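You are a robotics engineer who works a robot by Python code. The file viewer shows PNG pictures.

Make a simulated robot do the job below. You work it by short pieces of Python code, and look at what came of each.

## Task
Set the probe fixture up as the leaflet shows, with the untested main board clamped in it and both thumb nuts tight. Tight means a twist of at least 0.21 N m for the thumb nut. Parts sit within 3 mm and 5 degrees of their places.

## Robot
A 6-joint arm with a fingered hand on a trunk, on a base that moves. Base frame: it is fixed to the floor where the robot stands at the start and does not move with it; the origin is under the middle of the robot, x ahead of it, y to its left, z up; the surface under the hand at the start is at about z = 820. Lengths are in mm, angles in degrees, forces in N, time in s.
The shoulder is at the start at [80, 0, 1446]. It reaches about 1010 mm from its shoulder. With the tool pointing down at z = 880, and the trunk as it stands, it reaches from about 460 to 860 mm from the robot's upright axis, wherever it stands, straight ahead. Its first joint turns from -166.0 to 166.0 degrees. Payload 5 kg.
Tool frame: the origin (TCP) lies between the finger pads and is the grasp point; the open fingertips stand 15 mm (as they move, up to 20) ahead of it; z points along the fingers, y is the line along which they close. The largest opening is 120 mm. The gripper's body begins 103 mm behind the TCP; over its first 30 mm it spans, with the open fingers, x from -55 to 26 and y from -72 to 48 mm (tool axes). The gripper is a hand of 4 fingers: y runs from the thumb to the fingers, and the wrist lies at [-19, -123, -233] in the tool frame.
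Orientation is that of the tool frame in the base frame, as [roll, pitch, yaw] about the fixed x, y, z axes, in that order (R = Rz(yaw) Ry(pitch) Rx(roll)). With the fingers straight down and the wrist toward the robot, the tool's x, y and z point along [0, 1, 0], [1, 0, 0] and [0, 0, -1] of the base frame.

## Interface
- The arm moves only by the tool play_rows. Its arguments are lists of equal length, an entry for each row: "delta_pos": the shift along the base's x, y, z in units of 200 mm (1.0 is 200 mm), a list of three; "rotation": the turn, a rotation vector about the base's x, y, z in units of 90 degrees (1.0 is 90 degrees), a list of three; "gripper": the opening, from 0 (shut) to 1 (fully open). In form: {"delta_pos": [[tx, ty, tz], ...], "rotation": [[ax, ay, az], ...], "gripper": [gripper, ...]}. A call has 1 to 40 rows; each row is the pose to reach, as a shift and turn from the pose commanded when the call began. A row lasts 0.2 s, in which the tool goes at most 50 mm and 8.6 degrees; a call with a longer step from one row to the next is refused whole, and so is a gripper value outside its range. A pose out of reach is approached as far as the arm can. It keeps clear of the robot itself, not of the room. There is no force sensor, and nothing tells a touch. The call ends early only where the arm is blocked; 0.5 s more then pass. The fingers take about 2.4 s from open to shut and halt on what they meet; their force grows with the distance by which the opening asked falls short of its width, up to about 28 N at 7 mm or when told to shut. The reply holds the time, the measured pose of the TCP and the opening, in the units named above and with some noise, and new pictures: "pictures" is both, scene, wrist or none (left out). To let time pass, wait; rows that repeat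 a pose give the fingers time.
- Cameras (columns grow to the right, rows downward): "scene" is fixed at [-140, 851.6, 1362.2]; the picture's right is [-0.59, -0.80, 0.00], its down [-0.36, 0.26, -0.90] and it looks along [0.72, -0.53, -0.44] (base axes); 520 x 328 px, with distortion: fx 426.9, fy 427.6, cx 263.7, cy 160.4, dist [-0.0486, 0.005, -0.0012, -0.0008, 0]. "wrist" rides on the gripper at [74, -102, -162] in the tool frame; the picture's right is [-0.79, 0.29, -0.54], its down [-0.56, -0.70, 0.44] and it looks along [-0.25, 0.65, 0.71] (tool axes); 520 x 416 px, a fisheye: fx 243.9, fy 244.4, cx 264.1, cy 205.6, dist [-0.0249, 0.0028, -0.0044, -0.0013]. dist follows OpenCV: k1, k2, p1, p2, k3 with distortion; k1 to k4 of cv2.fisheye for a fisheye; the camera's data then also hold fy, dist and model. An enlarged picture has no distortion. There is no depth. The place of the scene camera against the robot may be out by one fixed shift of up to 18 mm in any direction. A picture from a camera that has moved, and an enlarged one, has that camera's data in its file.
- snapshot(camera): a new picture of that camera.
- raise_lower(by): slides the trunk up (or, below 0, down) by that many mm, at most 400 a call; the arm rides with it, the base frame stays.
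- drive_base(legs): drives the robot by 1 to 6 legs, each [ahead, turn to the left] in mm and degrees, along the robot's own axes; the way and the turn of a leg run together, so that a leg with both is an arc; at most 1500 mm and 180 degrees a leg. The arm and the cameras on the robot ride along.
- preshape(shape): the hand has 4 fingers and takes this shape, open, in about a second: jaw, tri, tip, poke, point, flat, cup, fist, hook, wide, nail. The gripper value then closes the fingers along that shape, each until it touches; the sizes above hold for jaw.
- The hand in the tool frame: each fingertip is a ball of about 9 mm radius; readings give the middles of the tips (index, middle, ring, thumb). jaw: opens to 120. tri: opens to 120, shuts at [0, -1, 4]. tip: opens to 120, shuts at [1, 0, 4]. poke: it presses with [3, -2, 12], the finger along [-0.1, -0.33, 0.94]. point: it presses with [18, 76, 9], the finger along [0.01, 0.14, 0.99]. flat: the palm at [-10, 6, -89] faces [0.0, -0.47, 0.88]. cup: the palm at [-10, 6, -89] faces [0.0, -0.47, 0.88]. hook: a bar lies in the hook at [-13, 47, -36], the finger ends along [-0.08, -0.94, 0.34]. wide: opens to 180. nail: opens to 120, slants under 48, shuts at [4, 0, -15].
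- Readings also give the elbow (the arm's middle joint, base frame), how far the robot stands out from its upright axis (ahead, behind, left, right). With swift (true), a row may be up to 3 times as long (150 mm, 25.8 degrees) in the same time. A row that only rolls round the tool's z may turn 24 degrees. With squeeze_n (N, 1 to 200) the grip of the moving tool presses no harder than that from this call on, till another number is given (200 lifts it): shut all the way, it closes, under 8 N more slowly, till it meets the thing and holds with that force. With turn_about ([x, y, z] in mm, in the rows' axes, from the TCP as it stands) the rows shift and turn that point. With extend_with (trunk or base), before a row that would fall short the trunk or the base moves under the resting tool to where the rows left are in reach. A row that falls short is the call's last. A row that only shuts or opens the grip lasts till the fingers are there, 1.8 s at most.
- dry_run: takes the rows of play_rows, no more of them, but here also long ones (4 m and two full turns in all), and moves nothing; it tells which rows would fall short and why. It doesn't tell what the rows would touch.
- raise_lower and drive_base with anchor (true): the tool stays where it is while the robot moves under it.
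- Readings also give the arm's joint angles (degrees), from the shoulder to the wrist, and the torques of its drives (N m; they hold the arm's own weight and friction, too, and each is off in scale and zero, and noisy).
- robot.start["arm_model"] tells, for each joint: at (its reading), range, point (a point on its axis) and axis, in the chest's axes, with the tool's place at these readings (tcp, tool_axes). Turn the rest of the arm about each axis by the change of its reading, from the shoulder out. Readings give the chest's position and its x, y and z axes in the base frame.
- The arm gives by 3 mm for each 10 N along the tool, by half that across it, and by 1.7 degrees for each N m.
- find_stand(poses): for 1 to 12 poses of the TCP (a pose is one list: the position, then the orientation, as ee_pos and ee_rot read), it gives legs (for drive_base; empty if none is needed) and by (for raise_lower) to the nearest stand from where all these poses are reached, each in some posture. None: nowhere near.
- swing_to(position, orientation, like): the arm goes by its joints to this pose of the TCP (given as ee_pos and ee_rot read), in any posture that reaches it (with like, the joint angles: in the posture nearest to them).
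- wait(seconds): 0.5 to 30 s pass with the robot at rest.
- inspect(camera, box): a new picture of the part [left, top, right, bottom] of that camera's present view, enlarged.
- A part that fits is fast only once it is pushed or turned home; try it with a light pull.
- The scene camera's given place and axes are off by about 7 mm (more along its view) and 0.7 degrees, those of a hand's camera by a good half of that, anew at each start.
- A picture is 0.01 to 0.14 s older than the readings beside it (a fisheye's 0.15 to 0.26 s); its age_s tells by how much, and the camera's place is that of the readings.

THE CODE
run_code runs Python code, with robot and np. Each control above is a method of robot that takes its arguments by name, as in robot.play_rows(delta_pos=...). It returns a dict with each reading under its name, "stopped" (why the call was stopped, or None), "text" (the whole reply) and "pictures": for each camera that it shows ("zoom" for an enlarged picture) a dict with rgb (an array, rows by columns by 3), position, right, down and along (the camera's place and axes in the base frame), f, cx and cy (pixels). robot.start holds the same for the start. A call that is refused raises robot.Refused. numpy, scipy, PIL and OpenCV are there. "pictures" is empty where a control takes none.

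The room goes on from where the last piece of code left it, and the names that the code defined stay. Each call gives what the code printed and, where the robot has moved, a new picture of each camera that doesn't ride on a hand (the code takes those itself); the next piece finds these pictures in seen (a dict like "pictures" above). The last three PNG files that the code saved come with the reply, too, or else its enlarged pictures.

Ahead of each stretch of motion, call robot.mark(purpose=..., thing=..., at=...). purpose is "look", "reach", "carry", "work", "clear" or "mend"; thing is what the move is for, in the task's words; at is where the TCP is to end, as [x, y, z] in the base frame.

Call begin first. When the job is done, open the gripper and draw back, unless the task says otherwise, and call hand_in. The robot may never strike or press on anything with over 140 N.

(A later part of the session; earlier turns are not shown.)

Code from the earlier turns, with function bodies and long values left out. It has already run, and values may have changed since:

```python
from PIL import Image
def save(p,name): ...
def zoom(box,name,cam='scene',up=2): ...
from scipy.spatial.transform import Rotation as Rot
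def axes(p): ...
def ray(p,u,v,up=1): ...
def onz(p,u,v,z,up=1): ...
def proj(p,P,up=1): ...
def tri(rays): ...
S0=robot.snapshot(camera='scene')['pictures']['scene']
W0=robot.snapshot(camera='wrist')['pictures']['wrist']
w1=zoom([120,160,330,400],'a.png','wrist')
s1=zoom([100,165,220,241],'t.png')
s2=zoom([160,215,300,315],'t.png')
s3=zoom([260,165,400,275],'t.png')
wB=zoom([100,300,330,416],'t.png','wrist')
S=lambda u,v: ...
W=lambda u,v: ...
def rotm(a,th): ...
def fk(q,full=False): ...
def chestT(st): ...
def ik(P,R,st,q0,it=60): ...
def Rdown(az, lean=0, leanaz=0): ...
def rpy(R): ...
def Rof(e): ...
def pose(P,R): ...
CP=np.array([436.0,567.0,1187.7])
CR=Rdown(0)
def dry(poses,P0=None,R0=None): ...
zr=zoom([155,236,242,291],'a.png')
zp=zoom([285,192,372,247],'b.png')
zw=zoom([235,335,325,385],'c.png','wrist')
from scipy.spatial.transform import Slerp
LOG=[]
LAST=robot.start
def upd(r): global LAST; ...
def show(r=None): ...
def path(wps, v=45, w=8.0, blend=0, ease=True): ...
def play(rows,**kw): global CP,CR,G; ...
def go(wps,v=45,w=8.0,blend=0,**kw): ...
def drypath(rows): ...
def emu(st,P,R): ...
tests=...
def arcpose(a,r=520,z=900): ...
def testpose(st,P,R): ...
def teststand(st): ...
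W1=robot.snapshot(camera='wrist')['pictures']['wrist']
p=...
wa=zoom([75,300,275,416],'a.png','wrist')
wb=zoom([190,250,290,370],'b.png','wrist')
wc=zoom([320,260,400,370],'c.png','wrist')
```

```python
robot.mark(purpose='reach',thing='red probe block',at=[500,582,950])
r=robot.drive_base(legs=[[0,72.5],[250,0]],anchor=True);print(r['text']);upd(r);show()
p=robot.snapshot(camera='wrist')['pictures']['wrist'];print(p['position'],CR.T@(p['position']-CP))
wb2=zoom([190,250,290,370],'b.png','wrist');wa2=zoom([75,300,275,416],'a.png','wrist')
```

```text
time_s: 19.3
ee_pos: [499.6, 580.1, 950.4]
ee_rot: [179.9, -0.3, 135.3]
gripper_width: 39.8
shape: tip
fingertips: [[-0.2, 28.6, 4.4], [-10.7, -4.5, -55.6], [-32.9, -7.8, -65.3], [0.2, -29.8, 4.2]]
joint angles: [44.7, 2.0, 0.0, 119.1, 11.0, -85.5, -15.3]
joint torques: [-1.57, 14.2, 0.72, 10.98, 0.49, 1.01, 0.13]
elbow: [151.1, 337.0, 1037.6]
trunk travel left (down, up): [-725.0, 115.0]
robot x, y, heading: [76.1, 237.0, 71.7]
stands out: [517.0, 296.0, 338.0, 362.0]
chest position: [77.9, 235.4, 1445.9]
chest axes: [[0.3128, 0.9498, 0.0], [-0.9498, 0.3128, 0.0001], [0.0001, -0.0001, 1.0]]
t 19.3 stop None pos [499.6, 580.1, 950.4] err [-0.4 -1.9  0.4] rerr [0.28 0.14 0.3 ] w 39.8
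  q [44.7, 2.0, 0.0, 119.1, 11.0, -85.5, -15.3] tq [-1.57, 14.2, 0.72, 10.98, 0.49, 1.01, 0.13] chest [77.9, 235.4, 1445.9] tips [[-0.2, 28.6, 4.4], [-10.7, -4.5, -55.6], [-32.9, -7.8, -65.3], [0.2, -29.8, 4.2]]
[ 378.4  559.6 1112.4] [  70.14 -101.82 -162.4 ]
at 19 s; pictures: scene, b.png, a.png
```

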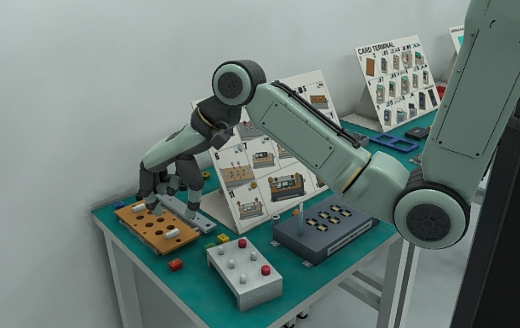

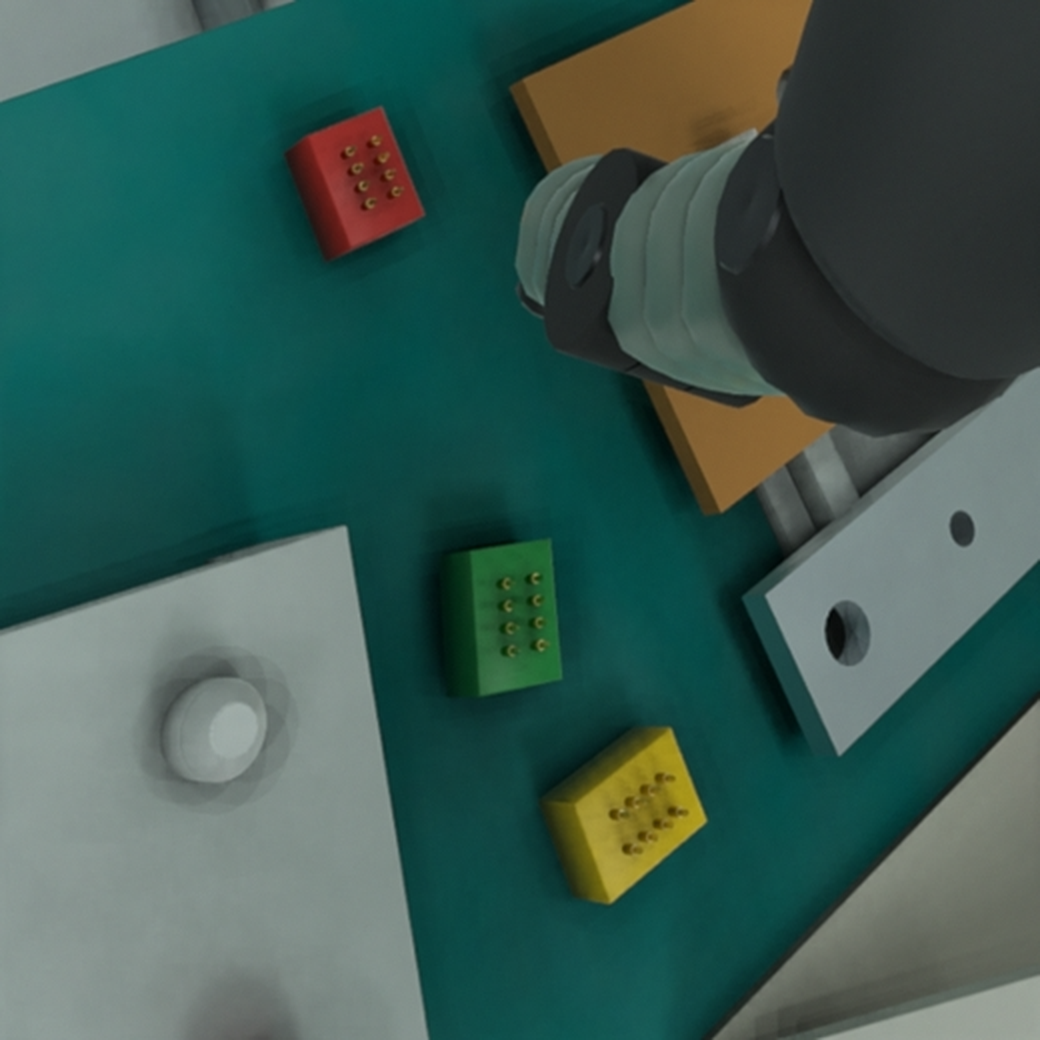

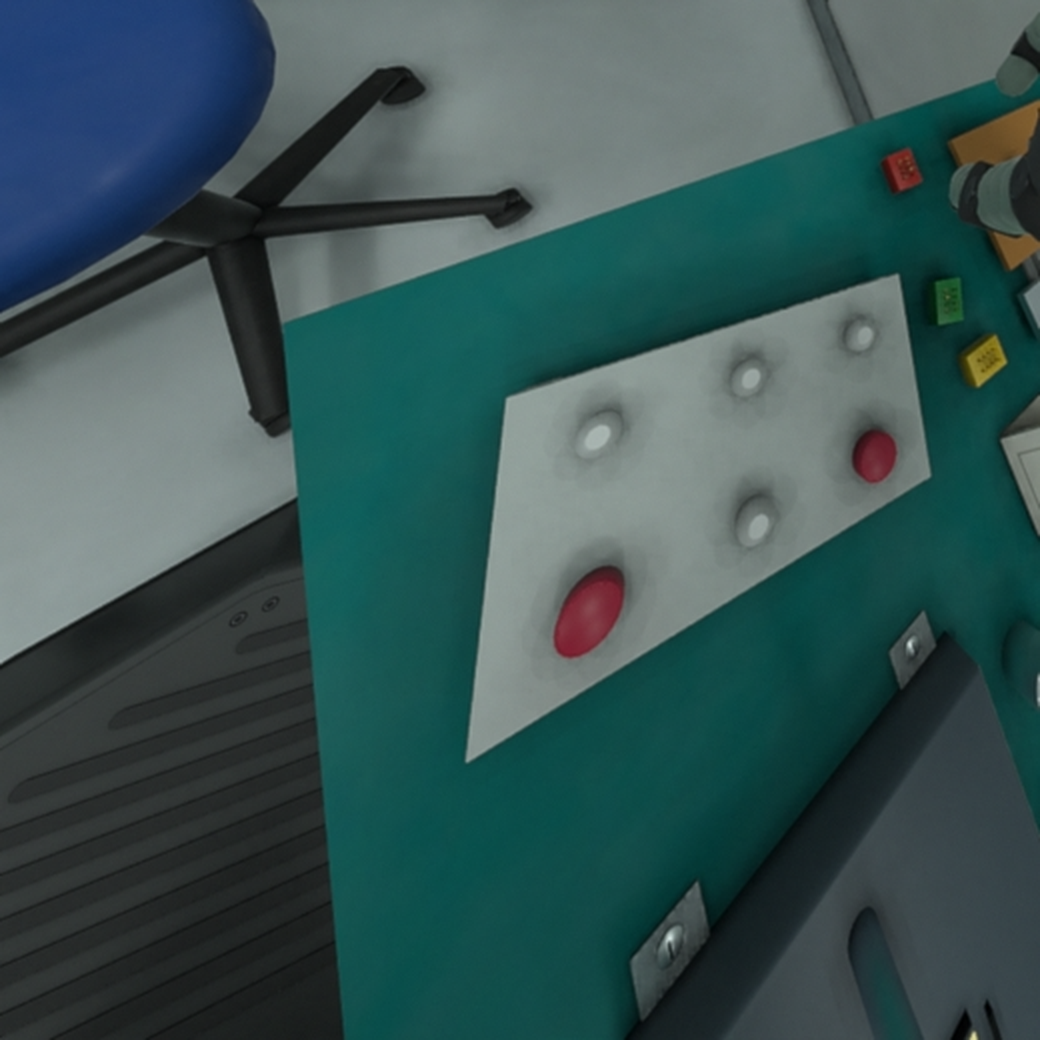

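```python
from scipy import ndimage as ndi
from scipy.optimize import least_squares
from PIL import ImageDraw
def img(p):
    if '_f' not in p: p['_f']=ndi.gaussian_filter(np.asarray(p['rgb'],float),(0.6,0.6,0))
    return p['_f']
def samp(p,xy):
    I=img(p);return np.stack([ndi.map_coordinates(I[...,c],[xy[...,1],xy[...,0]],order=1,mode='nearest') for c in range(3)],-1)
def edge_search(p,pts,nrm,rad=3.0):
    s=np.arange(-rad-0.5,rad+0.51,0.125);X=pts[:,None,:]+s[None,:,None]*nrm[:,None,:]
    c=samp(p,X);g=np.linalg.norm(c[:,8:]-c[:,:-8],axis=2);ss=s[4:-4]
    g=ndi.gaussian_filter1d(g,2,axis=1);k=(g*np.exp(-0.5*(ss/(1.5*rad))**2)).argmax(1);off=ss[k];st=g[np.arange(len(k)),k]
    ok=(k>0)&(k<len(ss)-1)
    return pts+off[:,None]*nrm,st*ok
def fitline(p,a,b,rad=2.5,t0=0.12,t1=0.88):
    a=np.array(a,float);b=np.array(b,float);L=np.linalg.norm(b-a);d=(b-a)/L;n=np.array([-d[1],d[0]])
    t=np.linspace(t0,t1,max(8,int(L)));q,st=edge_search(p,a+t[:,None]*(b-a),np.tile(n,(len(t),1)),rad)
    x=(q-a)@d;y=(q-a)@n;w=np.minimum(st,np.median(st)+1e-6)+1e-6
    c=np.array([0,np.median(y)])
    for i in range(8):
        ww=w/(1+((y-np.polyval(c,x))/0.4)**2);c=np.polyfit(x,y,1,w=np.sqrt(ww))
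    return a+c[1]*n,d+c[0]*n
def inter(l1,l2):
    t=np.linalg.solve(np.array([l1[1],-l2[1]]).T,l2[0]-l1[0]);return l1[0]+t[0]*l1[1]
dn=lambda x:(np.array(x,float)+0.5)/2-0.5
def corner(p,a,c,b,rad=2.5):
    a,c,b=dn(a),dn(c),dn(b);return inter(fitline(p,c,a,rad,0.06,0.8),fitline(p,c,b,rad,0.06,0.8))
def poly(p,cs,rad=2.5):
    cs=dn(cs);n=len(cs);L=[fitline(p,cs[i],cs[(i+1)%n],rad) for i in range(n)];return np.array([inter(L[i-1],L[i]) for i in range(n)])
def quadc(q): return inter((q[0],q[2]-q[0]),(q[1],q[3]-q[1]))
OBS=[] # (view,pic,name,uv(native))
def add(view,p,name,uv): OBS.append((view,p,name,np.array(uv,float)))
def addpoly(view,p,pre,cs,rad=2.5):
    q=poly(p,cs,rad);print(view,pre,'moved',np.abs(q-dn(cs)).max().round(2))
    for i,x in enumerate(q): add(view,p,pre+str(i),x)
def addc(view,p,name,a,c,b,rad=2.5):
    x=corner(p,a,c,b,rad);print(view,name,'moved',np.abs(x-dn(c)).max().round(2));add(view,p,name,x)
# rack: 0 back-left,1 front-left,2 front-right,3 back-right
addpoly('S',s2,'rack',[(370,222),(583,514),(861,407),(619,140)])
addpoly('W1',wa,'rack',[(897,277),(503,405),(464,772),(931,479)])
addpoly('W2',wa2,'rack',[(899,274),(506,397),(466,763),(931,477)])
addc('W0',w1,'rack0',(362,630),(513,408),(600,468));addc('W0',w1,'rack2',(362,630),(487,706),(575,540));addc('W0',w1,'rack1',(513,408),(362,630),(487,706))
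# red top: 0 back-left,1 back-right,2 front-right,3 front-left
addpoly('S',zr,'red',[(163,318),(279,261),(332,306),(217,364)],1.5)
addpoly('W1',wb,'red',[(377,114),(420,222),(346,256),(305,144)],1.5)
addpoly('W2',wb2,'red',[(382,107),(425,215),(351,249),(310,136)],1.5)
# plate: 0 back-left,1 back-right,2 front-right,3 front-left
addpoly('W0',w1,'plate',[(568,95),(650,141),(583,335),(481,287)],1.5)
addc('S',s1,'plate0',(400,640),(124,397),(421,279));addc('S',s1,'plate1',(124,397),(421,279),(865,596));addc('S',s1,'plate2',(421,279),(865,596),(720,650),1.5)
addc('S',zr,'plate3',(2,115),(104,200),(480,20),1.5)
addc('W1',wb,'plate3',(700,0),(519,87),(560,175),1.5);addc('W2',wb2,'plate3',(700,0),(523,80),(563,165),1.5)
addc('W1',wb,'plate2',(670,412),(718,518),(830,432),1.5);addc('W2',wb2,'plate2',(668,392),(722,511),(828,429),1.5)
# base top: 0 back-left,1 front-left,2 front-right,3 back-right
addpoly('S',s3,'base',[(178,369),(437,514),(821,270),(571,155)],2)
addc('W0',zw,'base1',(170,130),(55,664),(860,872));addc('W0',zw,'base2',(55,664),(860,872),(885,273));addc('W0',zw,'base3',(860,872),(885,273),(350,70))
def blobc(p,uv,thr=40):
    I=img(p);x,y=dn(uv);c=samp(p,np.array([[x,y]]))[0];d=np.linalg.norm(I-c,axis=2);lab,_=ndi.label(d<thr);m=ndi.binary_fill_holes(lab==lab[int(round(y)),int(round(x))]);yy,xx=np.nonzero(m);return np.array([xx.mean(),yy.mean()])
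for i,uv in enumerate([(318,360),(463,278),(601,199),(437,427),(583,341),(720,258)]): x=blobc(zp,uv,60);print(x-dn(uv),end='');add('S',zp,'pad%d'%i,x)
for i,uv in enumerate([(403,322),(539,370),(668,413),(380,473),(521,516),(655,557)]):
    if i: x=blobc(zw,uv,120);print(x-dn(uv),end='');add('W0',zw,'pad%d'%i,x)
add('S',s1,'nut',dn((906,75)));add('W1',wc,'nut',dn((593,582)));add('S',s1,'black2',dn((720,164)));add('W1',wc,'black2',dn((440,345)));add('W0',w1,'black2',dn((730,185)))
add('S',s1,'barh0',dn((542,250)));add('W1',wc,'barh0',dn((303,140)));add('W0',w1,'barh0',dn((674,163)))
add('S',s1,'barh3',dn((934,513)));add('W1',wb,'barh3',dn((845,638)));add('W2',wb2,'barh3',dn((848,633)));add('W0',w1,'barh3',dn((622,336)))
add('S',zp,'postL',dn((192,122)));add('W0',zw,'postL',dn((401,353)))
add('S',s1,'leafb',dn((776,310)));add('W1',wc,'leafb',dn((257,380)));add('W0',w1,'leafb',dn((692,231)))
def corr(p,d):
    q=dict(p);A=axes(p);u_,_,vt_=np.linalg.svd(A);A=u_@vt_
    q['position']=np.array(p['position'],float)+A@d[:3];A2=A@Rot.from_rotvec(np.radians(d[3:])).as_matrix();q['right'],q['down'],q['along']=A2.T;return q
FLAT=['rack','red','plate','base','pad']
def BA(verbose=True):
    global DS,DW,DV,PTS
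    views=sorted({o[0] for o in OBS if o[0]!='S'});names=sorted({o[2] for o in OBS});names=[n for n in names if len({o[0] for o in OBS if o[2]==n})>1]
    obs=[o for o in OBS if o[2] in names];P0=np.array([tri([ray(o[1],*o[3]) for o in obs if o[2]==n])[0] for n in names])
    groups={}
    for o in obs: groups.setdefault((o[0],id(o[1])),[]).append(o)
    nv=len(views);fl=[[i for i,n in enumerate(names) if n.startswith(f) or (f=='base' and n.startswith('pad'))] for f in FLAT if f!='pad']
    def res(x,det=False):
        ds,dw=x[:6],x[6:12];dv=x[12:12+6*nv].reshape(-1,6);P=x[12+6*nv:].reshape(-1,3);r=[];info=[]
        for (v,_),os in groups.items():
            p=os[0][1];q=corr(p,ds if v=='S' else dw+dv[views.index(v)])
            e=proj(q,P[[names.index(o[2]) for o in os]])-np.array([o[3] for o in os]);r.append(e.ravel()/0.4);info+=[(v,o[2],x_) for o,x_ in zip(os,e)]
        r+=[ds/[10,10,12,.7,.7,.7],dw/[3,3,3,.4,.4,.4],(dv/[.8,.8,.8,.12,.12,.12]).ravel()]
        for f in fl:
            if f: r.append((P[f,2]-P[f,2].mean())/0.1)
        return info if det else np.concatenate(r)
    s=least_squares(res,np.r_[np.zeros(12+6*nv),P0.ravel()],loss='soft_l1',x_scale='jac');x=s.x
    DS,DW=x[:6],x[6:12];DV=dict(zip(views,x[12:12+6*nv].reshape(-1,6)));PTS=dict(zip(names,x[12+6*nv:].reshape(-1,3)))
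    C=np.linalg.inv(s.jac.T@s.jac);sd=np.sqrt(np.diag(C))
    print('DS',DS,sd[:6]);print('DW',DW,sd[6:12])
    if verbose:
        for v in views: print(v,DV[v])
        for i,n in enumerate(names): print(n,PTS[n],sd[12+6*nv+3*i:15+6*nv+3*i])
    info=res(x,True);print('rms',np.sqrt(np.mean([e@e for _,_,e in info])),[(v,n,e.round(1)) for v,n,e in info if np.linalg.norm(e)>1])
BA()
```

```text
S rack moved 1.62
W1 rack moved 0.74
W2 rack moved 0.81
W0 rack0 moved 0.33
W0 rack2 moved 0.66
W0 rack1 moved 0.99
S red moved 1.29
W1 red moved 1.17
W2 red moved 1.38
W0 plate moved 1.29
S plate0 moved 0.94
S plate1 moved 0.87
S plate2 moved 1.52
S plate3 moved 1.71
W1 plate3 moved 1.06
W2 plate3 moved 0.67
W1 plate2 moved 0.54
W2 plate2 moved 0.91
S base moved 2.51
W0 base1 moved 2.26
W0 base2 moved 1.11
W0 base3 moved 1.25
[-0.24  0.43][-0.06 -0.14][-0.37 -0.2 ][ 0.42 -0.15][-0.19 -0.55][ 0.11 -0.2 ][-0.47 -0.09][-0.24 -0.16][-0.39 -0.08][-0.3   0.13][-0.18  0.04]DS [-2.11 -3.17 20.54  0.85  0.13  0.16] [4.14 4.67 4.76 0.11 0.34 0.2 ]
DW [-2.21  2.58 -5.68  0.27  0.28 -0.12] [2.98 2.9  4.34 0.25 0.22 0.28]
W0 [-0.27 -0.1  -0.14 -0.02  0.06 -0.07]
W1 [ 0.08 -0.18 -0.15  0.03  0.01  0.05]
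W2 [ 0.06  0.48  0.09  0.01 -0.04  0.  ]
barh0 [751.6  501.2  834.04] [3.19 3.32 5.54]
barh3 [568.51 478.11 834.3 ] [2.37 2.68 5.46]
base1 [345.91 368.02 848.29] [2.69 2.88 5.45]
base2 [368.63 150.75 848.31] [3.75 4.06 5.45]
base3 [487.78 162.94 848.28] [3.64 4.19 5.45]
black2 [775.74 433.12 829.25] [3.87 3.77 5.66]
leafb [709.15 450.64 816.63] [3.35 3.38 5.65]
nut [792.15 359.98 830.03] [6.05 4.71 6.32]
pad1 [430.74 266.78 848.3 ] [3.1  3.44 5.45]
pad2 [435.02 226.87 848.3 ] [3.3  3.67 5.45]
pad3 [398.69 303.74 848.28] [2.93 3.21 5.45]
pad4 [402.86 263.86 848.3 ] [3.12 3.42 5.45]
pad5 [407.09 223.9  848.3 ] [3.32 3.65 5.45]
plate0 [749.56 623.13 831.87] [2.98 2.98 5.41]
plate1 [761.12 533.39 831.87] [3.02 3.28 5.41]
plate2 [551.78 507.2  831.86] [2.18 2.52 5.41]
plate3 [540.49 596.83 831.88] [2.03 2.2  5.41]
postL [407.2  357.15 925.61] [2.65 2.77 5.34]
rack0 [473.2  535.83 854.11] [2.08 2.27 5.37]
rack1 [333.99 552.58 854.1 ] [2.09 2.19 5.36]
rack2 [323.98 468.96 854.09] [2.33 2.48 5.37]
rack3 [463.03 452.2  854.1 ] [2.28 2.58 5.37]
red0 [511.6  599.84 827.52] [1.97 2.13 5.4 ]
red1 [513.69 577.7  827.45] [1.99 2.19 5.4 ]
red2 [497.8  576.15 827.46] [1.97 2.17 5.4 ]
red3 [495.64 598.31 827.54] [1.95 2.1  5.4 ]
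rms 0.3190655972205705 [('W0', 'plate3', array([-0.7,  1.1]))]
at 19 s; pictures: none, as the robot has not moved
```

```python
ST=[77.9,235.4,71.8,1446]
CP=np.array([499.8,581.0,950.3]);CR=Rdown(45.15)
robot.mark(purpose='reach',thing='red probe block',at=[504,588,872])
rows=path([((504,588,872),Rdown(95.4),38/120)]);print(drypath(rows))
r=play(rows)
W3=robot.snapshot(camera='wrist')['pictures']['wrist'];Image.fromarray(W3['rgb']).resize((1040,832),Image.LANCZOS).save('c.png')
h3=zoom([120,150,260,290],'a.png');w3=zoom([180,170,320,330],'b.png','wrist')
```

```text
every row is in reach
t 21.3 stop None pos [502.4, 585.4, 872.2] err [-1.6 -2.6  0.2] rerr [-0.01  0.1  -0.  ] w 39.1
  q [52.2, 11.7, 0.0, 93.2, 35.9, -93.7, -69.7] tq [-2.07, 19.17, 0.73, 10.58, 1.4, 0.13, 0.18] chest [77.6, 235.3, 1445.9] tips [[-0.2, 28.6, 4.4], [-10.7, -4.5, -55.6], [-32.9, -7.8, -65.3], [-0.5, -29.0, 3.9]]
at 21 s; pictures: scene, c.png, a.png, b.png
```

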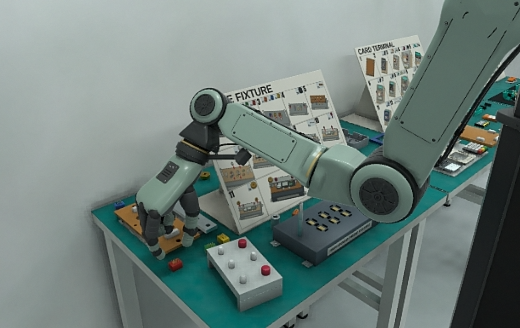

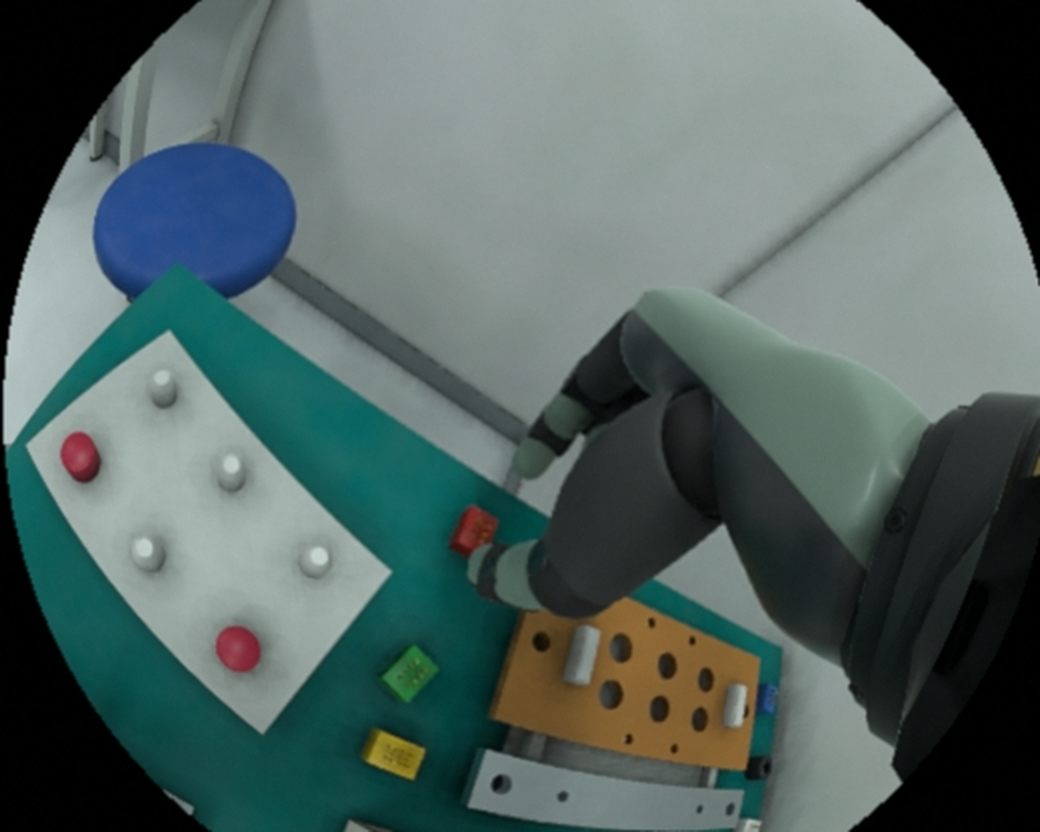

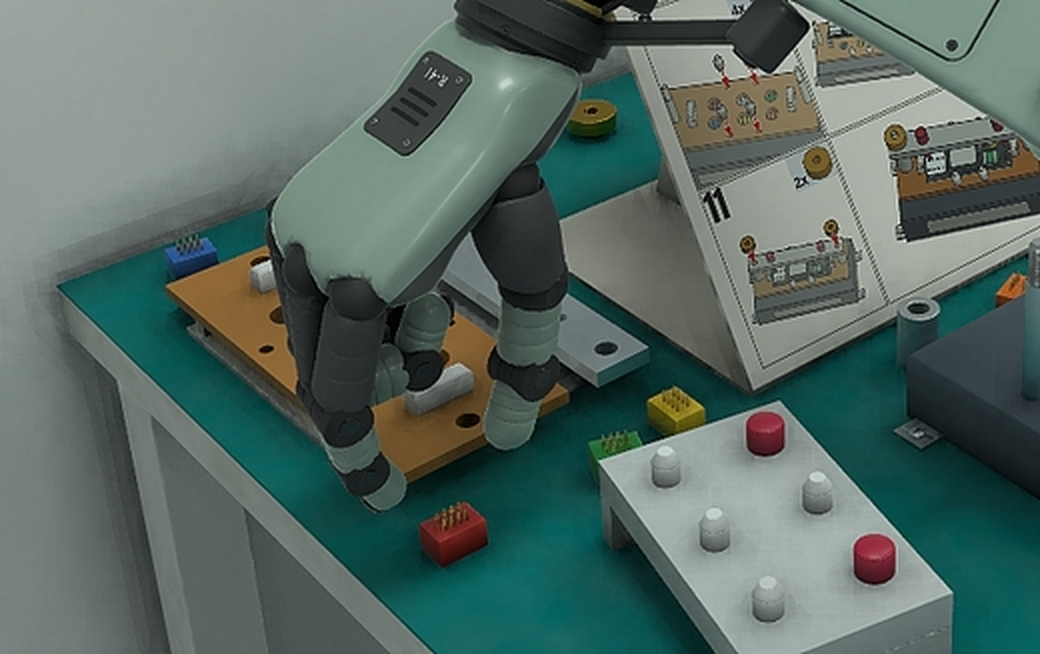

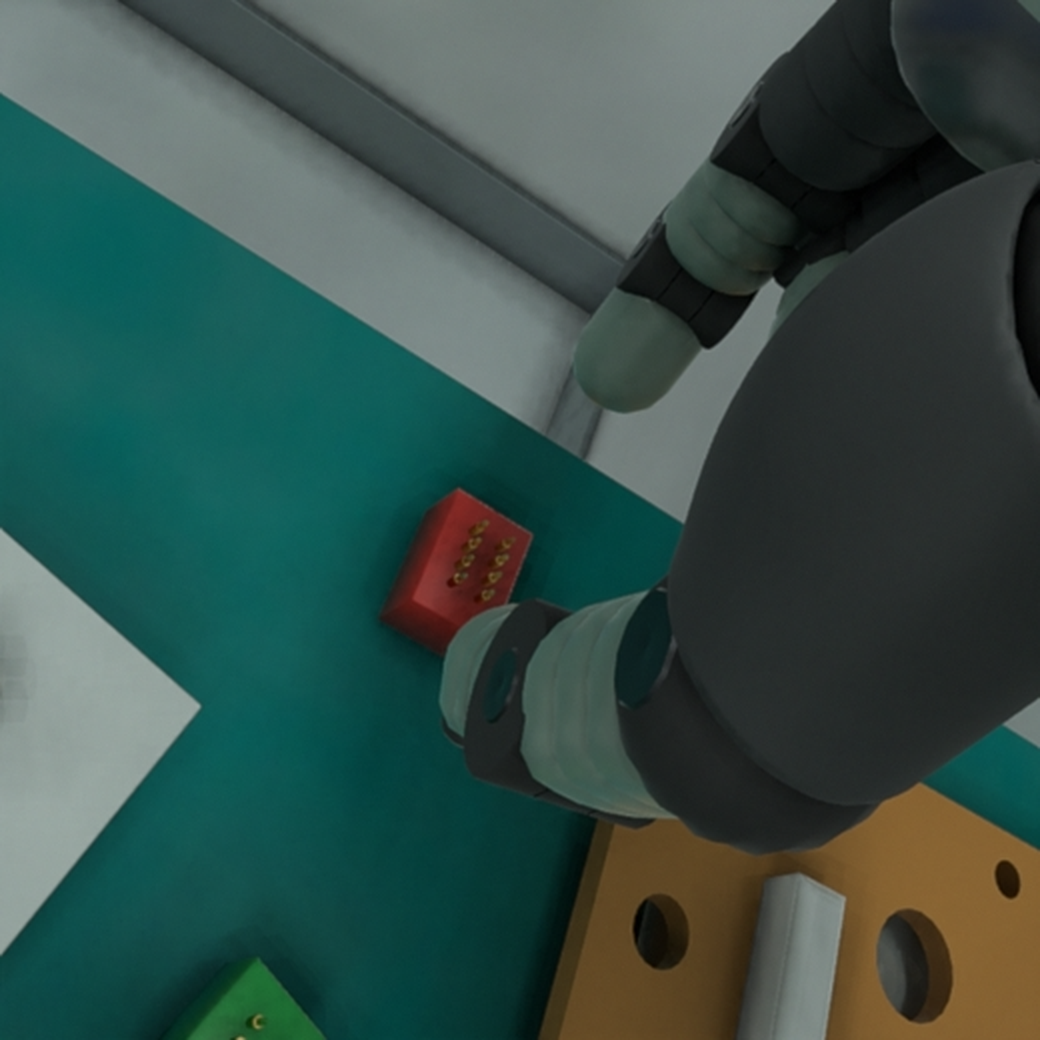

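```python
def cal(p,view=None):
    if np.linalg.norm(np.array(p['position'])-S0['position'])<1: return corr(p,DS)
    return corr(p,DW+(DV[view] if view in DV else 0))
def zoomat(P,cam='wrist',half=None,name=None):
    base=robot.snapshot(camera=cam)['pictures'][cam];uv=proj(cal(base),P);c=(uv.min(0)+uv.max(0))/2
    h=np.array([43.5,27.5]) if cam=='scene' else np.array([36,36.])
    if half is not None: h=h*half
    h=np.maximum(h,(uv.max(0)-uv.min(0))/2+8)
    Wd,Hd=base['rgb'].shape[1::-1];box=[max(0,c[0]-h[0]),max(0,c[1]-h[1]),min(Wd,c[0]+h[0]),min(Hd,c[1]+h[1])]
    p=robot.inspect(camera=cam,box=[int(round(b)) for b in box])['pictures']['zoom']
    if name: draw(p,name)
    return p
def draw(p,name,lines=(),pts=(),circ=(),up=2,q=None):
    q=q or cal(p);im=Image.fromarray(np.asarray(p['rgb']).astype(np.uint8));im=im.resize((im.width*up,im.height*up),Image.LANCZOS);d=ImageDraw.Draw(im)
    for L in lines:
        uv=proj(q,L,up);d.line([tuple(x) for x in uv],fill=(255,0,255),width=1)
    for P in pts:
        x,y=proj(q,P,up)[0];d.line([(x-5,y),(x+5,y)],fill=(255,255,0));d.line([(x,y-5),(x,y+5)],fill=(255,255,0))
    for P,rad in circ:
        v=np.array(P)-q['position'];v/=np.linalg.norm(v);a=np.cross(v,[0.3,0.2,1]);a/=np.linalg.norm(a);b=np.cross(v,a);t=np.linspace(0,2*np.pi,40)
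        uv=proj(q,P+rad*(np.outer(np.cos(t),a)+np.outer(np.sin(t),b)),up);d.line([tuple(x) for x in uv],fill=(0,255,255),width=1)
    if name: im.save(name)
    return im
def autoc(view,p,name,a,b,rad=4,fa=1,fb=1):
    q=cal(p,view);c=PTS[name];A=c+(PTS[a]-c)*fa;B=c+(PTS[b]-c)*fb
    addc(view,p,name,*proj(q,[A,c,B],2),rad)
def autopoly(view,p,pre,rad=4): addpoly(view,p,pre,proj(cal(p,view),[PTS[pre+str(i)] for i in range(4)],2),rad)
def tips(r=None):
    r=r or LAST;R=Rof(r['ee_rot']);return [np.array(r['ee_pos'])+R@np.array(t) for t in r['fingertips']]
w3a=zoomat([PTS['rack%d'%i] for i in range(4)]);autopoly('W3',w3a,'rack',5)
w3b=zoomat([PTS['plate%d'%i] for i in range(3)]+[PTS['barh0'],PTS['barh3']]);draw(w3b,'c.png',pts=list(PTS.values()))
addc('W3',w3,'red3',(414,595),(459,489),(533,535),1.5);addc('W3',w3,'red0',(459,489),(533,535),(508,600),1.5)
BA(False)
T=tips();draw(h3,'a.png',circ=[(t,9) for t in T]);draw(w3,'b.png',circ=[(t,9) for t in T],pts=[PTS['red%d'%i] for i in range(4)])
```

```text
W3 rack moved 4.84
W3 red3 moved 0.64
W3 red0 moved 0.54
DS [-0.07 -2.74 16.91  0.87  0.1   0.22] [4.19 4.82 4.59 0.11 0.33 0.2 ]
DW [-1.71  4.2  -6.95  0.44  0.4  -0.05] [2.88 2.87 4.16 0.25 0.21 0.27]
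rms 0.69487534371643 [('W0', 'plate3', array([-0.7,  0.9])), ('W3', 'rack0', array([ 0.8, -1.3])), ('W3', 'rack1', array([ 3.6, -0.1])), ('W3', 'rack3', array([-3.2,  1.9]))]
at 21 s; pictures: c.png, a.png, b.png
```

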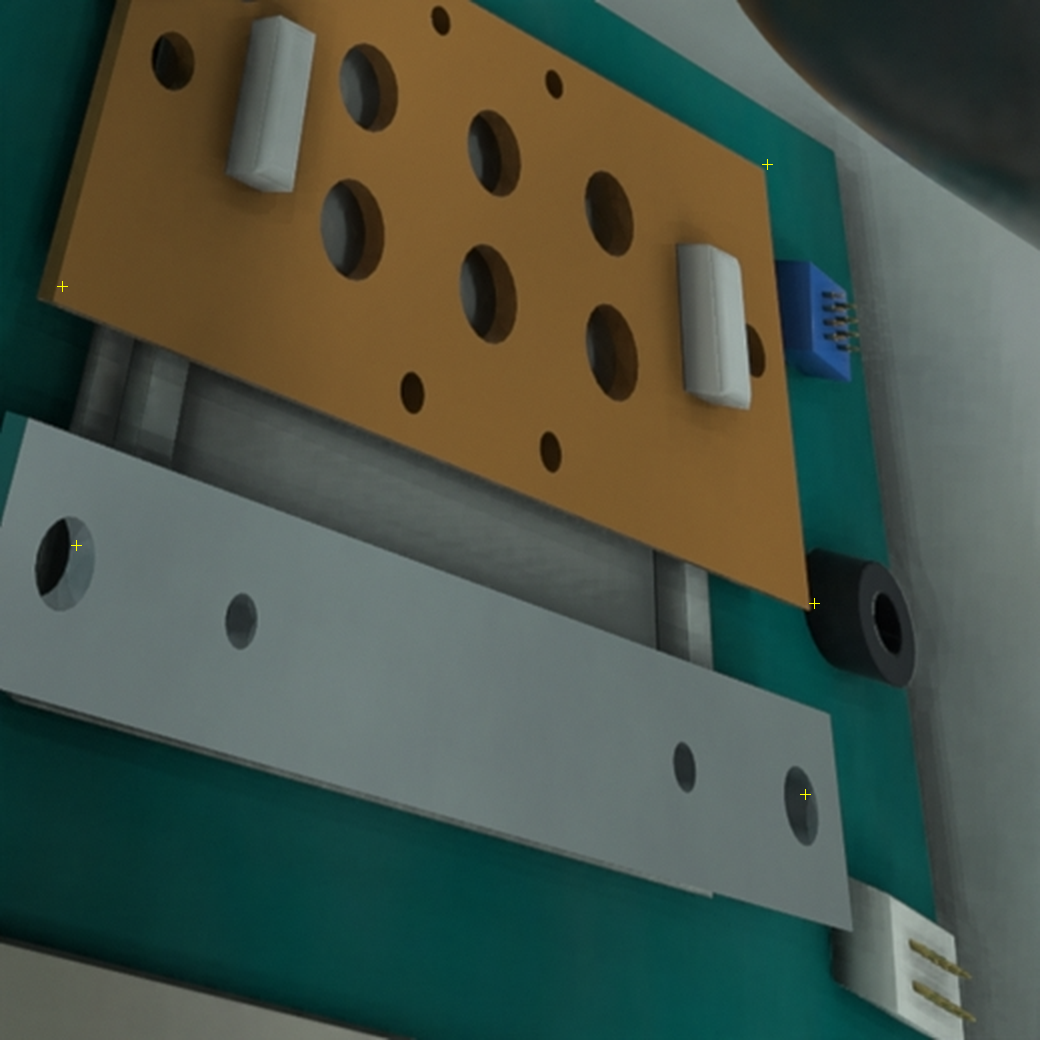

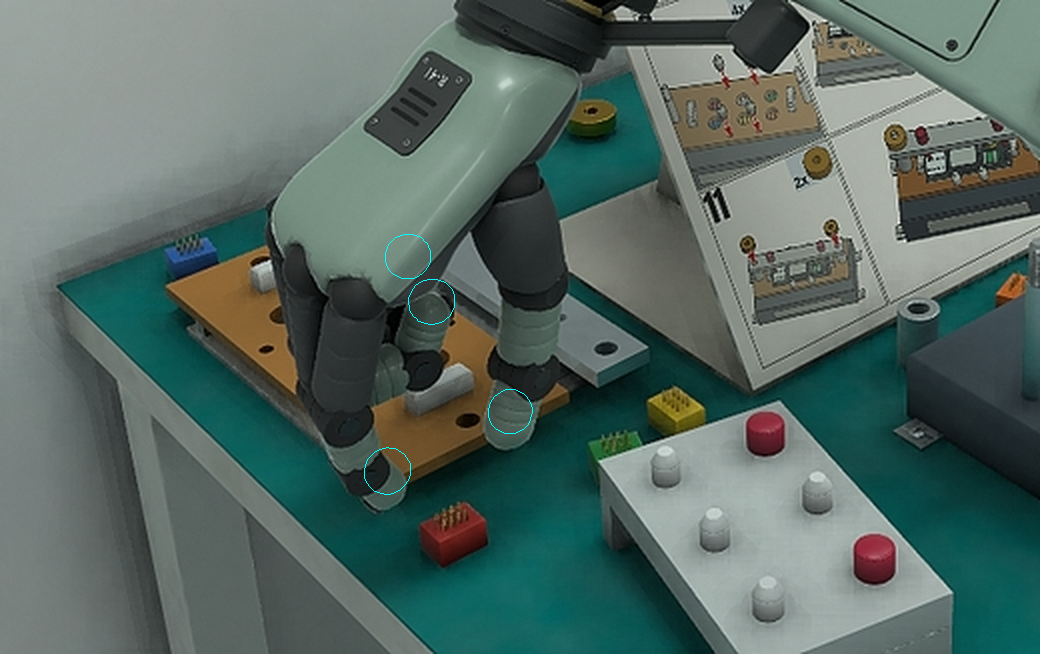

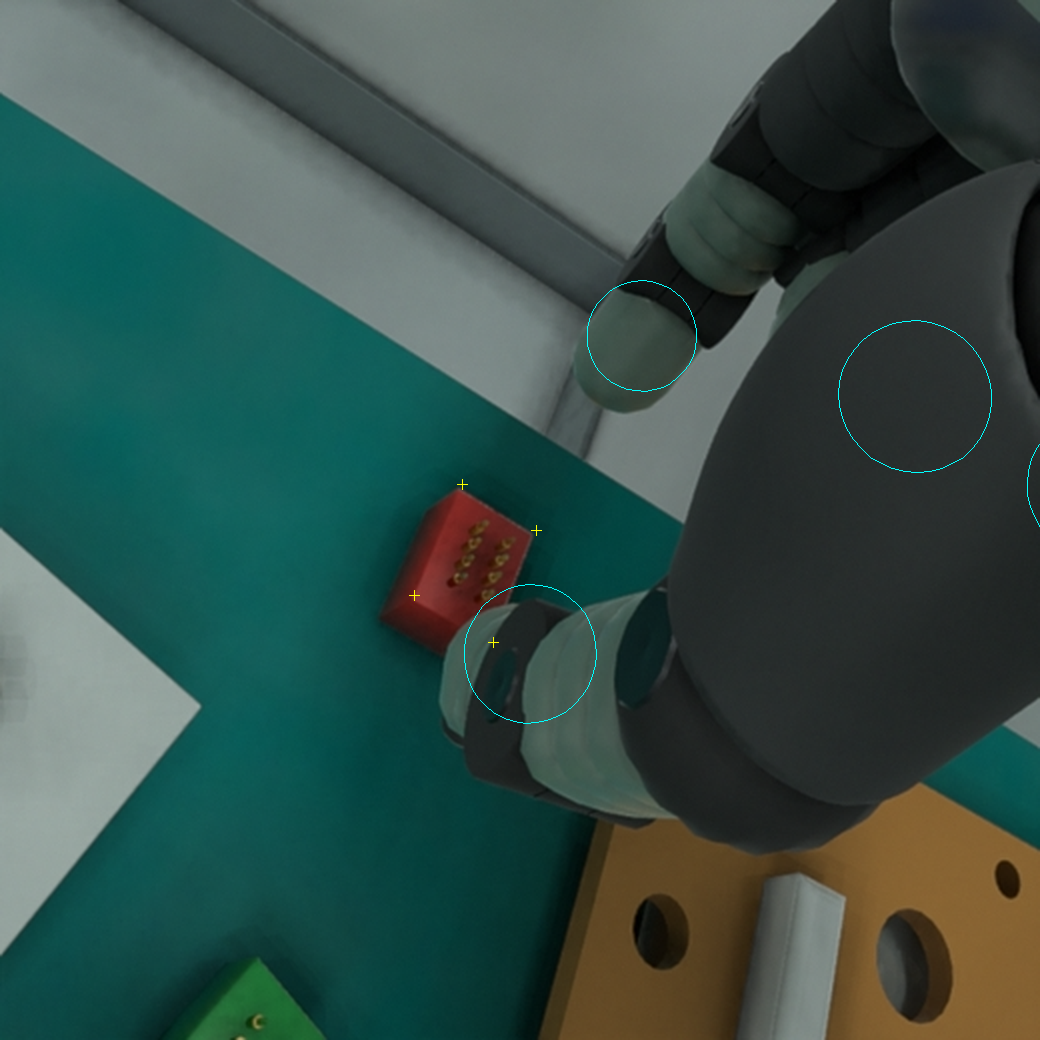

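```python
for p,i in ((W0,0),(wb,1),(wb2,2),(w3,3)):
    _,_,P,R=LOG[i];print(R.T@(p['position']-P),(R.T@axes(p)).round(3).ravel())
OBS[:]=[o for o in OBS if not(o[0]=='W3' and o[2].startswith('rack'))]
draw(w3a,'c.png',pts=list(PTS.values()))
h3t=zoomat([T[0],T[3]],'scene',name='a.png');w3t=zoomat([T[0],T[3]],'wrist',name='b.png')
```

```text
[  72.8  -100.68 -160.62] [-0.79 -0.56 -0.25  0.29 -0.7   0.65 -0.54  0.44  0.71]
[  71.31  -99.61 -161.78] [-0.79 -0.56 -0.25  0.29 -0.7   0.65 -0.54  0.45  0.71]
[  72.58  -99.54 -161.8 ] [-0.79 -0.56 -0.25  0.29 -0.7   0.65 -0.54  0.44  0.71]
[  70.59 -101.94 -161.98] [-0.79 -0.56 -0.25  0.29 -0.7   0.65 -0.54  0.45  0.71]
at 21 s; pictures: c.png, a.png, b.png
```

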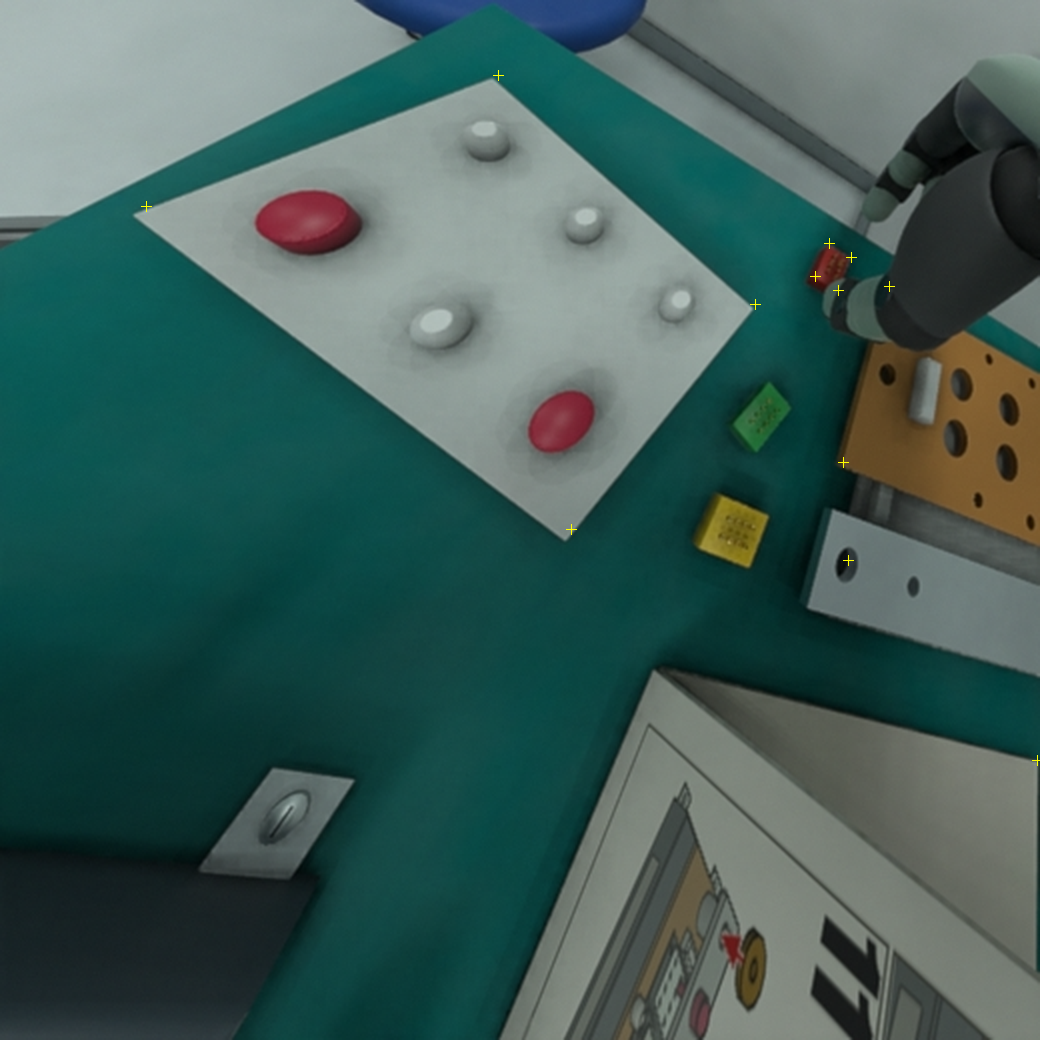

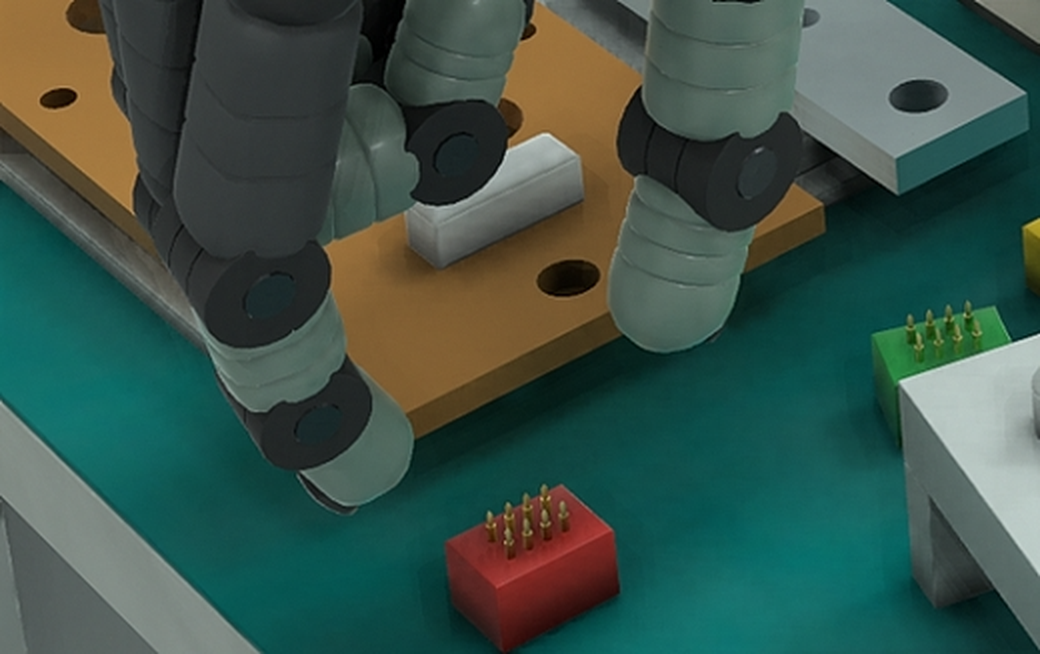

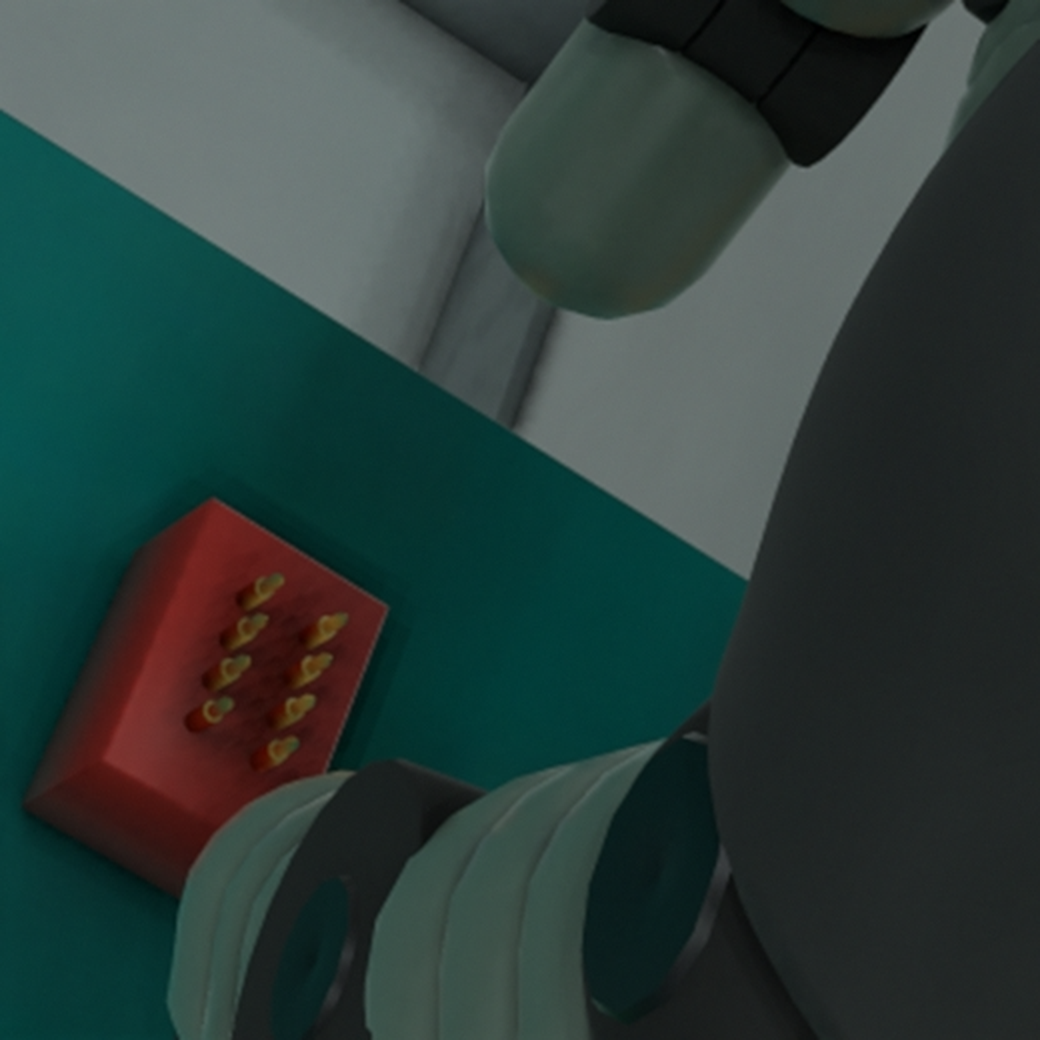

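```python
for ps,i in (([W0,w1,zw,wB],0),([W1,wa,wb,wc],1),([wa2,wb2],2),([W3,w3,w3a,w3b,w3t],3)):
    for p in ps: p['ee']=(LOG[i][2],LOG[i][3])
XP=np.array([74,-102,-162.]);XA=np.mean([LOG[i][3].T@axes(p) for p,i in ((W0,0),(wb,1),(wb2,2),(w3,3))],0);u_,_,vt_=np.linalg.svd(XA);XA=u_@vt_
def isS(p): return np.linalg.norm(np.array(p['position'])-S0['position'])<1
def camfrom(p,P,R,dw):
    q=dict(p);q['position']=P+R@(XP+dw[:3]);A=R@XA@Rot.from_rotvec(np.radians(dw[3:])).as_matrix();q['right'],q['down'],q['along']=A.T;return q
def eeadj(ee,dv): return ee[0]+dv[:3],Rot.from_rotvec(np.radians(dv[3:])).as_matrix()@ee[1]
def cal(p,view=None):
    if isS(p): return corr(p,DS)
    if 'ee' not in p: p['ee']=(LOG[-1][2],LOG[-1][3])
    P,R=p['ee'];dv=p.get('dv')
    if view in DV: dv=DV[view]
    if dv is not None: P,R=eeadj((P,R),dv)
    return camfrom(p,P,R,DW)
TOBS=[] # (view, pic, ee, tip in tool frame, uv, sigma px)
def BA(verbose=True):
    global DS,DW,DV,PTS
    views=sorted({o[0] for o in OBS if o[0]!='S'});names=sorted({o[2] for o in OBS});names=[n for n in names if len({o[0] for o in OBS if o[2]==n})>1]
    obs=[o for o in OBS if o[2] in names];P0=np.array([PTS[n] if n in PTS else tri([ray(cal(o[1]),*o[3]) for o in obs if o[2]==n])[0] for n in names])
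    groups={}
    for o in obs: groups.setdefault((o[0],id(o[1])),[]).append(o)
    GI=[(v,os[0][1],[names.index(o[2]) for o in os],np.array([o[3] for o in os]),os) for (v,_),os in groups.items()]
    nv=len(views);fl=[[i for i,n in enumerate(names) if n.startswith(f) or (f=='base' and n.startswith('pad'))] for f in FLAT if f!='pad']
    def res(x,det=False):
        ds,dw=x[:6],x[6:12];dv=x[12:12+6*nv].reshape(-1,6);P=x[12+6*nv:].reshape(-1,3);r=[];info=[]
        for v,p,ix,uv,os in GI:
            q=corr(p,ds) if v=='S' else camfrom(p,*eeadj(p['ee'],dv[views.index(v)]),dw)
            e=proj(q,P[ix])-uv;r.append(e.ravel()/(0.5 if v=='S' else 0.6))
            if det: info+=[(v,o[2],x_) for o,x_ in zip(os,e)]
        for v,p,ee,t,uv,sg in TOBS:
            Pe,Re=eeadj(ee,dv[views.index(v)]) if v in views else ee
            q=corr(p,ds) if isS(p) else camfrom(p,Pe,Re,dw);e=proj(q,Pe+Re@t)[0]-uv;r.append(e/sg)
            if det: info.append((v,'tip',e))
        r+=[ds/[10,10,12,.7,.7,.7],dw/[3,3,3,.4,.4,.4],(dv/[.4,.4,.4,.1,.1,.1]).ravel()]
        for f in fl:
            if f: r.append((P[f,2]-P[f,2].mean())/0.1)
        return info if det else np.concatenate(r)
    s=least_squares(res,np.r_[DS,DW,np.concatenate([DV.get(v,np.zeros(6)) for v in views]),P0.ravel()],loss='soft_l1',x_scale='jac',max_nfev=30);x=s.x
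    DS,DW=x[:6],x[6:12];DV=dict(zip(views,x[12:12+6*nv].reshape(-1,6)));PTS=dict(zip(names,x[12+6*nv:].reshape(-1,3)))
    C=np.linalg.pinv(s.jac.T@s.jac);sd=np.sqrt(np.diag(C))
    print('cost',s.cost,'DS',DS,sd[:6]);print('DW',DW,sd[6:12])
    for v in views: print(v,DV[v])
    if verbose:
        for i,n in enumerate(names): print(n,PTS[n],sd[12+6*nv+3*i:15+6*nv+3*i])
    info=res(x,True);print('rms',np.sqrt(np.mean([e@e for _,n,e in info if n!='tip'])),[(v,n,e.round(1)) for v,n,e in info if np.linalg.norm(e)>1.2 or n=='tip'])
DV={};DW=np.zeros(6)
addpoly('W3',w3a,'rack',[(753,308),(493,79),(134,215),(566,541)])
addc('W3',w3b,'plate2',(128,20),(55,302),(807,609),2);addc('W3',w3b,'plate1',(55,302),(810,609),(765,170),2);addc('W3',w3b,'plate0',(810,609),(765,170),(475,2),2)
add('W3',w3b,'barh3',dn((65,563)));add('W3',w3b,'barh0',dn((801,805)))
ee3=w3['ee'];ft=np.array(LAST['fingertips'])
TOBS+=[('W3',h3t,ee3,ft[0],dn((358,452)),2.5),('W3',h3t,ee3,ft[3],dn((672,292)),2.5),('W3',w3t,ee3,ft[0],dn((607,198)),5)]
BA()
```

```text
W3 rack moved 1.29
W3 plate2 moved 1.36
W3 plate1 moved 0.67
W3 plate0 moved 0.47
cost 22.852074314094082 DS [ -1.15 -10.76  15.15   0.78   0.24   0.23] [3.62 1.55 2.62 0.09 0.28 0.17]
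DW [-1.25 -5.06 -9.45  0.14  0.25  0.06] [0.9  0.91 0.99 0.2  0.17 0.24]
W0 [ 0.07 -0.08  0.04 -0.17 -0.04  0.01]
W1 [ 0.06  0.24 -0.03  0.07 -0.01  0.11]
W2 [-0.28 -0.39 -0.32 -0.02  0.01 -0.01]
W3 [ 0.09  0.18  0.3  -0.06  0.07 -0.1 ]
barh0 [751.57 498.68 840.57] [1.6  1.57 1.21]
barh3 [567.97 475.89 840.75] [0.97 0.79 1.1 ]
base1 [344.3  365.93 854.87] [1.4  1.42 1.27]
base2 [366.48 148.08 854.87] [2.56 2.19 1.28]
base3 [485.92 160.12 854.85] [2.59 1.99 1.28]
black2 [775.74 430.28 835.57] [3.   2.04 1.99]
leafb [708.89 448.02 822.98] [2.39 1.64 1.85]
nut [792.57 356.57 835.96] [5.84 3.48 3.6 ]
pad1 [429.11 264.26 854.86] [1.95 1.57 1.27]
pad2 [433.28 224.24 854.87] [2.17 1.72 1.28]
pad3 [397.07 301.37 854.86] [1.73 1.48 1.27]
pad4 [401.15 261.37 854.87] [1.95 1.63 1.28]
pad5 [405.26 221.3  854.87] [2.17 1.78 1.28]
plate0 [749.63 621.11 838.5 ] [1.32 1.53 1.04]
plate1 [760.92 531.14 838.5 ] [1.38 1.6  1.04]
plate2 [551.22 505.11 838.47] [0.8  0.69 1.04]
plate3 [540.17 595.08 838.5 ] [0.66 0.56 1.03]
postL [405.89 354.78 932.42] [1.42 1.16 1.09]
rack0 [472.56 533.85 860.65] [0.68 0.61 1.  ]
rack1 [332.92 551.02 860.65] [0.73 1.04 1.  ]
rack2 [322.67 467.16 860.64] [0.99 1.19 1.  ]
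rack3 [462.23 450.01 860.64] [0.96 0.78 1.  ]
red0 [511.16 598.15 834.16] [0.57 0.51 1.  ]
red1 [513.18 575.97 834.11] [0.59 0.53 1.  ]
red2 [497.26 574.46 834.11] [0.56 0.52 1.  ]
red3 [495.12 596.64 834.18] [0.55 0.5  1.  ]
rms 0.3285644120714568 [('W0', 'plate3', array([-0.6,  1.1])), ('W3', 'tip', array([ 1.3, -3.7])), ('W3', 'tip', array([-0.7,  0.3])), ('W3', 'tip', array([-4. , -1.3]))]
at 21 s; pictures: none, as the robot has not moved
```

```python
CP=np.array(LAST['ee_pos']);ZT=820.5
robot.mark(purpose='reach',thing='red probe block',at=[504.2,586.5,835.2])
Pg=np.array([504.2,586.5,835.2])
r=go([(Pg+[0,0,12],CR,36/120),(Pg,CR,34/120,12)],v=25)
def look2(P,half=None,circ=True,lines=()):
    global PS,PW
    PS=zoomat(P,'scene',half);PW=zoomat(P,'wrist',half);T=tips();c=[(T[0],9),(T[3],9)] if circ else []
    draw(PS,'a.png',circ=c,lines=lines);draw(PW,'b.png',circ=c,lines=lines)
look2([Pg])
```

```text
t 22.6 stop None pos [504.8, 588.2, 836.2] err [0.6 1.7 1. ] rerr [-0.02  0.2  -0.2 ] w 34.0
  q [52.1, 11.4, 0.0, 87.4, 35.8, -88.7, -73.1] tq [-1.72, 17.53, 0.78, 10.1, 1.34, 0.07, 0.12] chest [77.8, 235.2, 1445.9] tips [[0.4, 26.6, 4.4], [-10.7, -4.5, -55.6], [-32.9, -7.6, -65.7], [0.7, -26.8, 2.7]]
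at 23 s; pictures: scene, a.png, b.png
```

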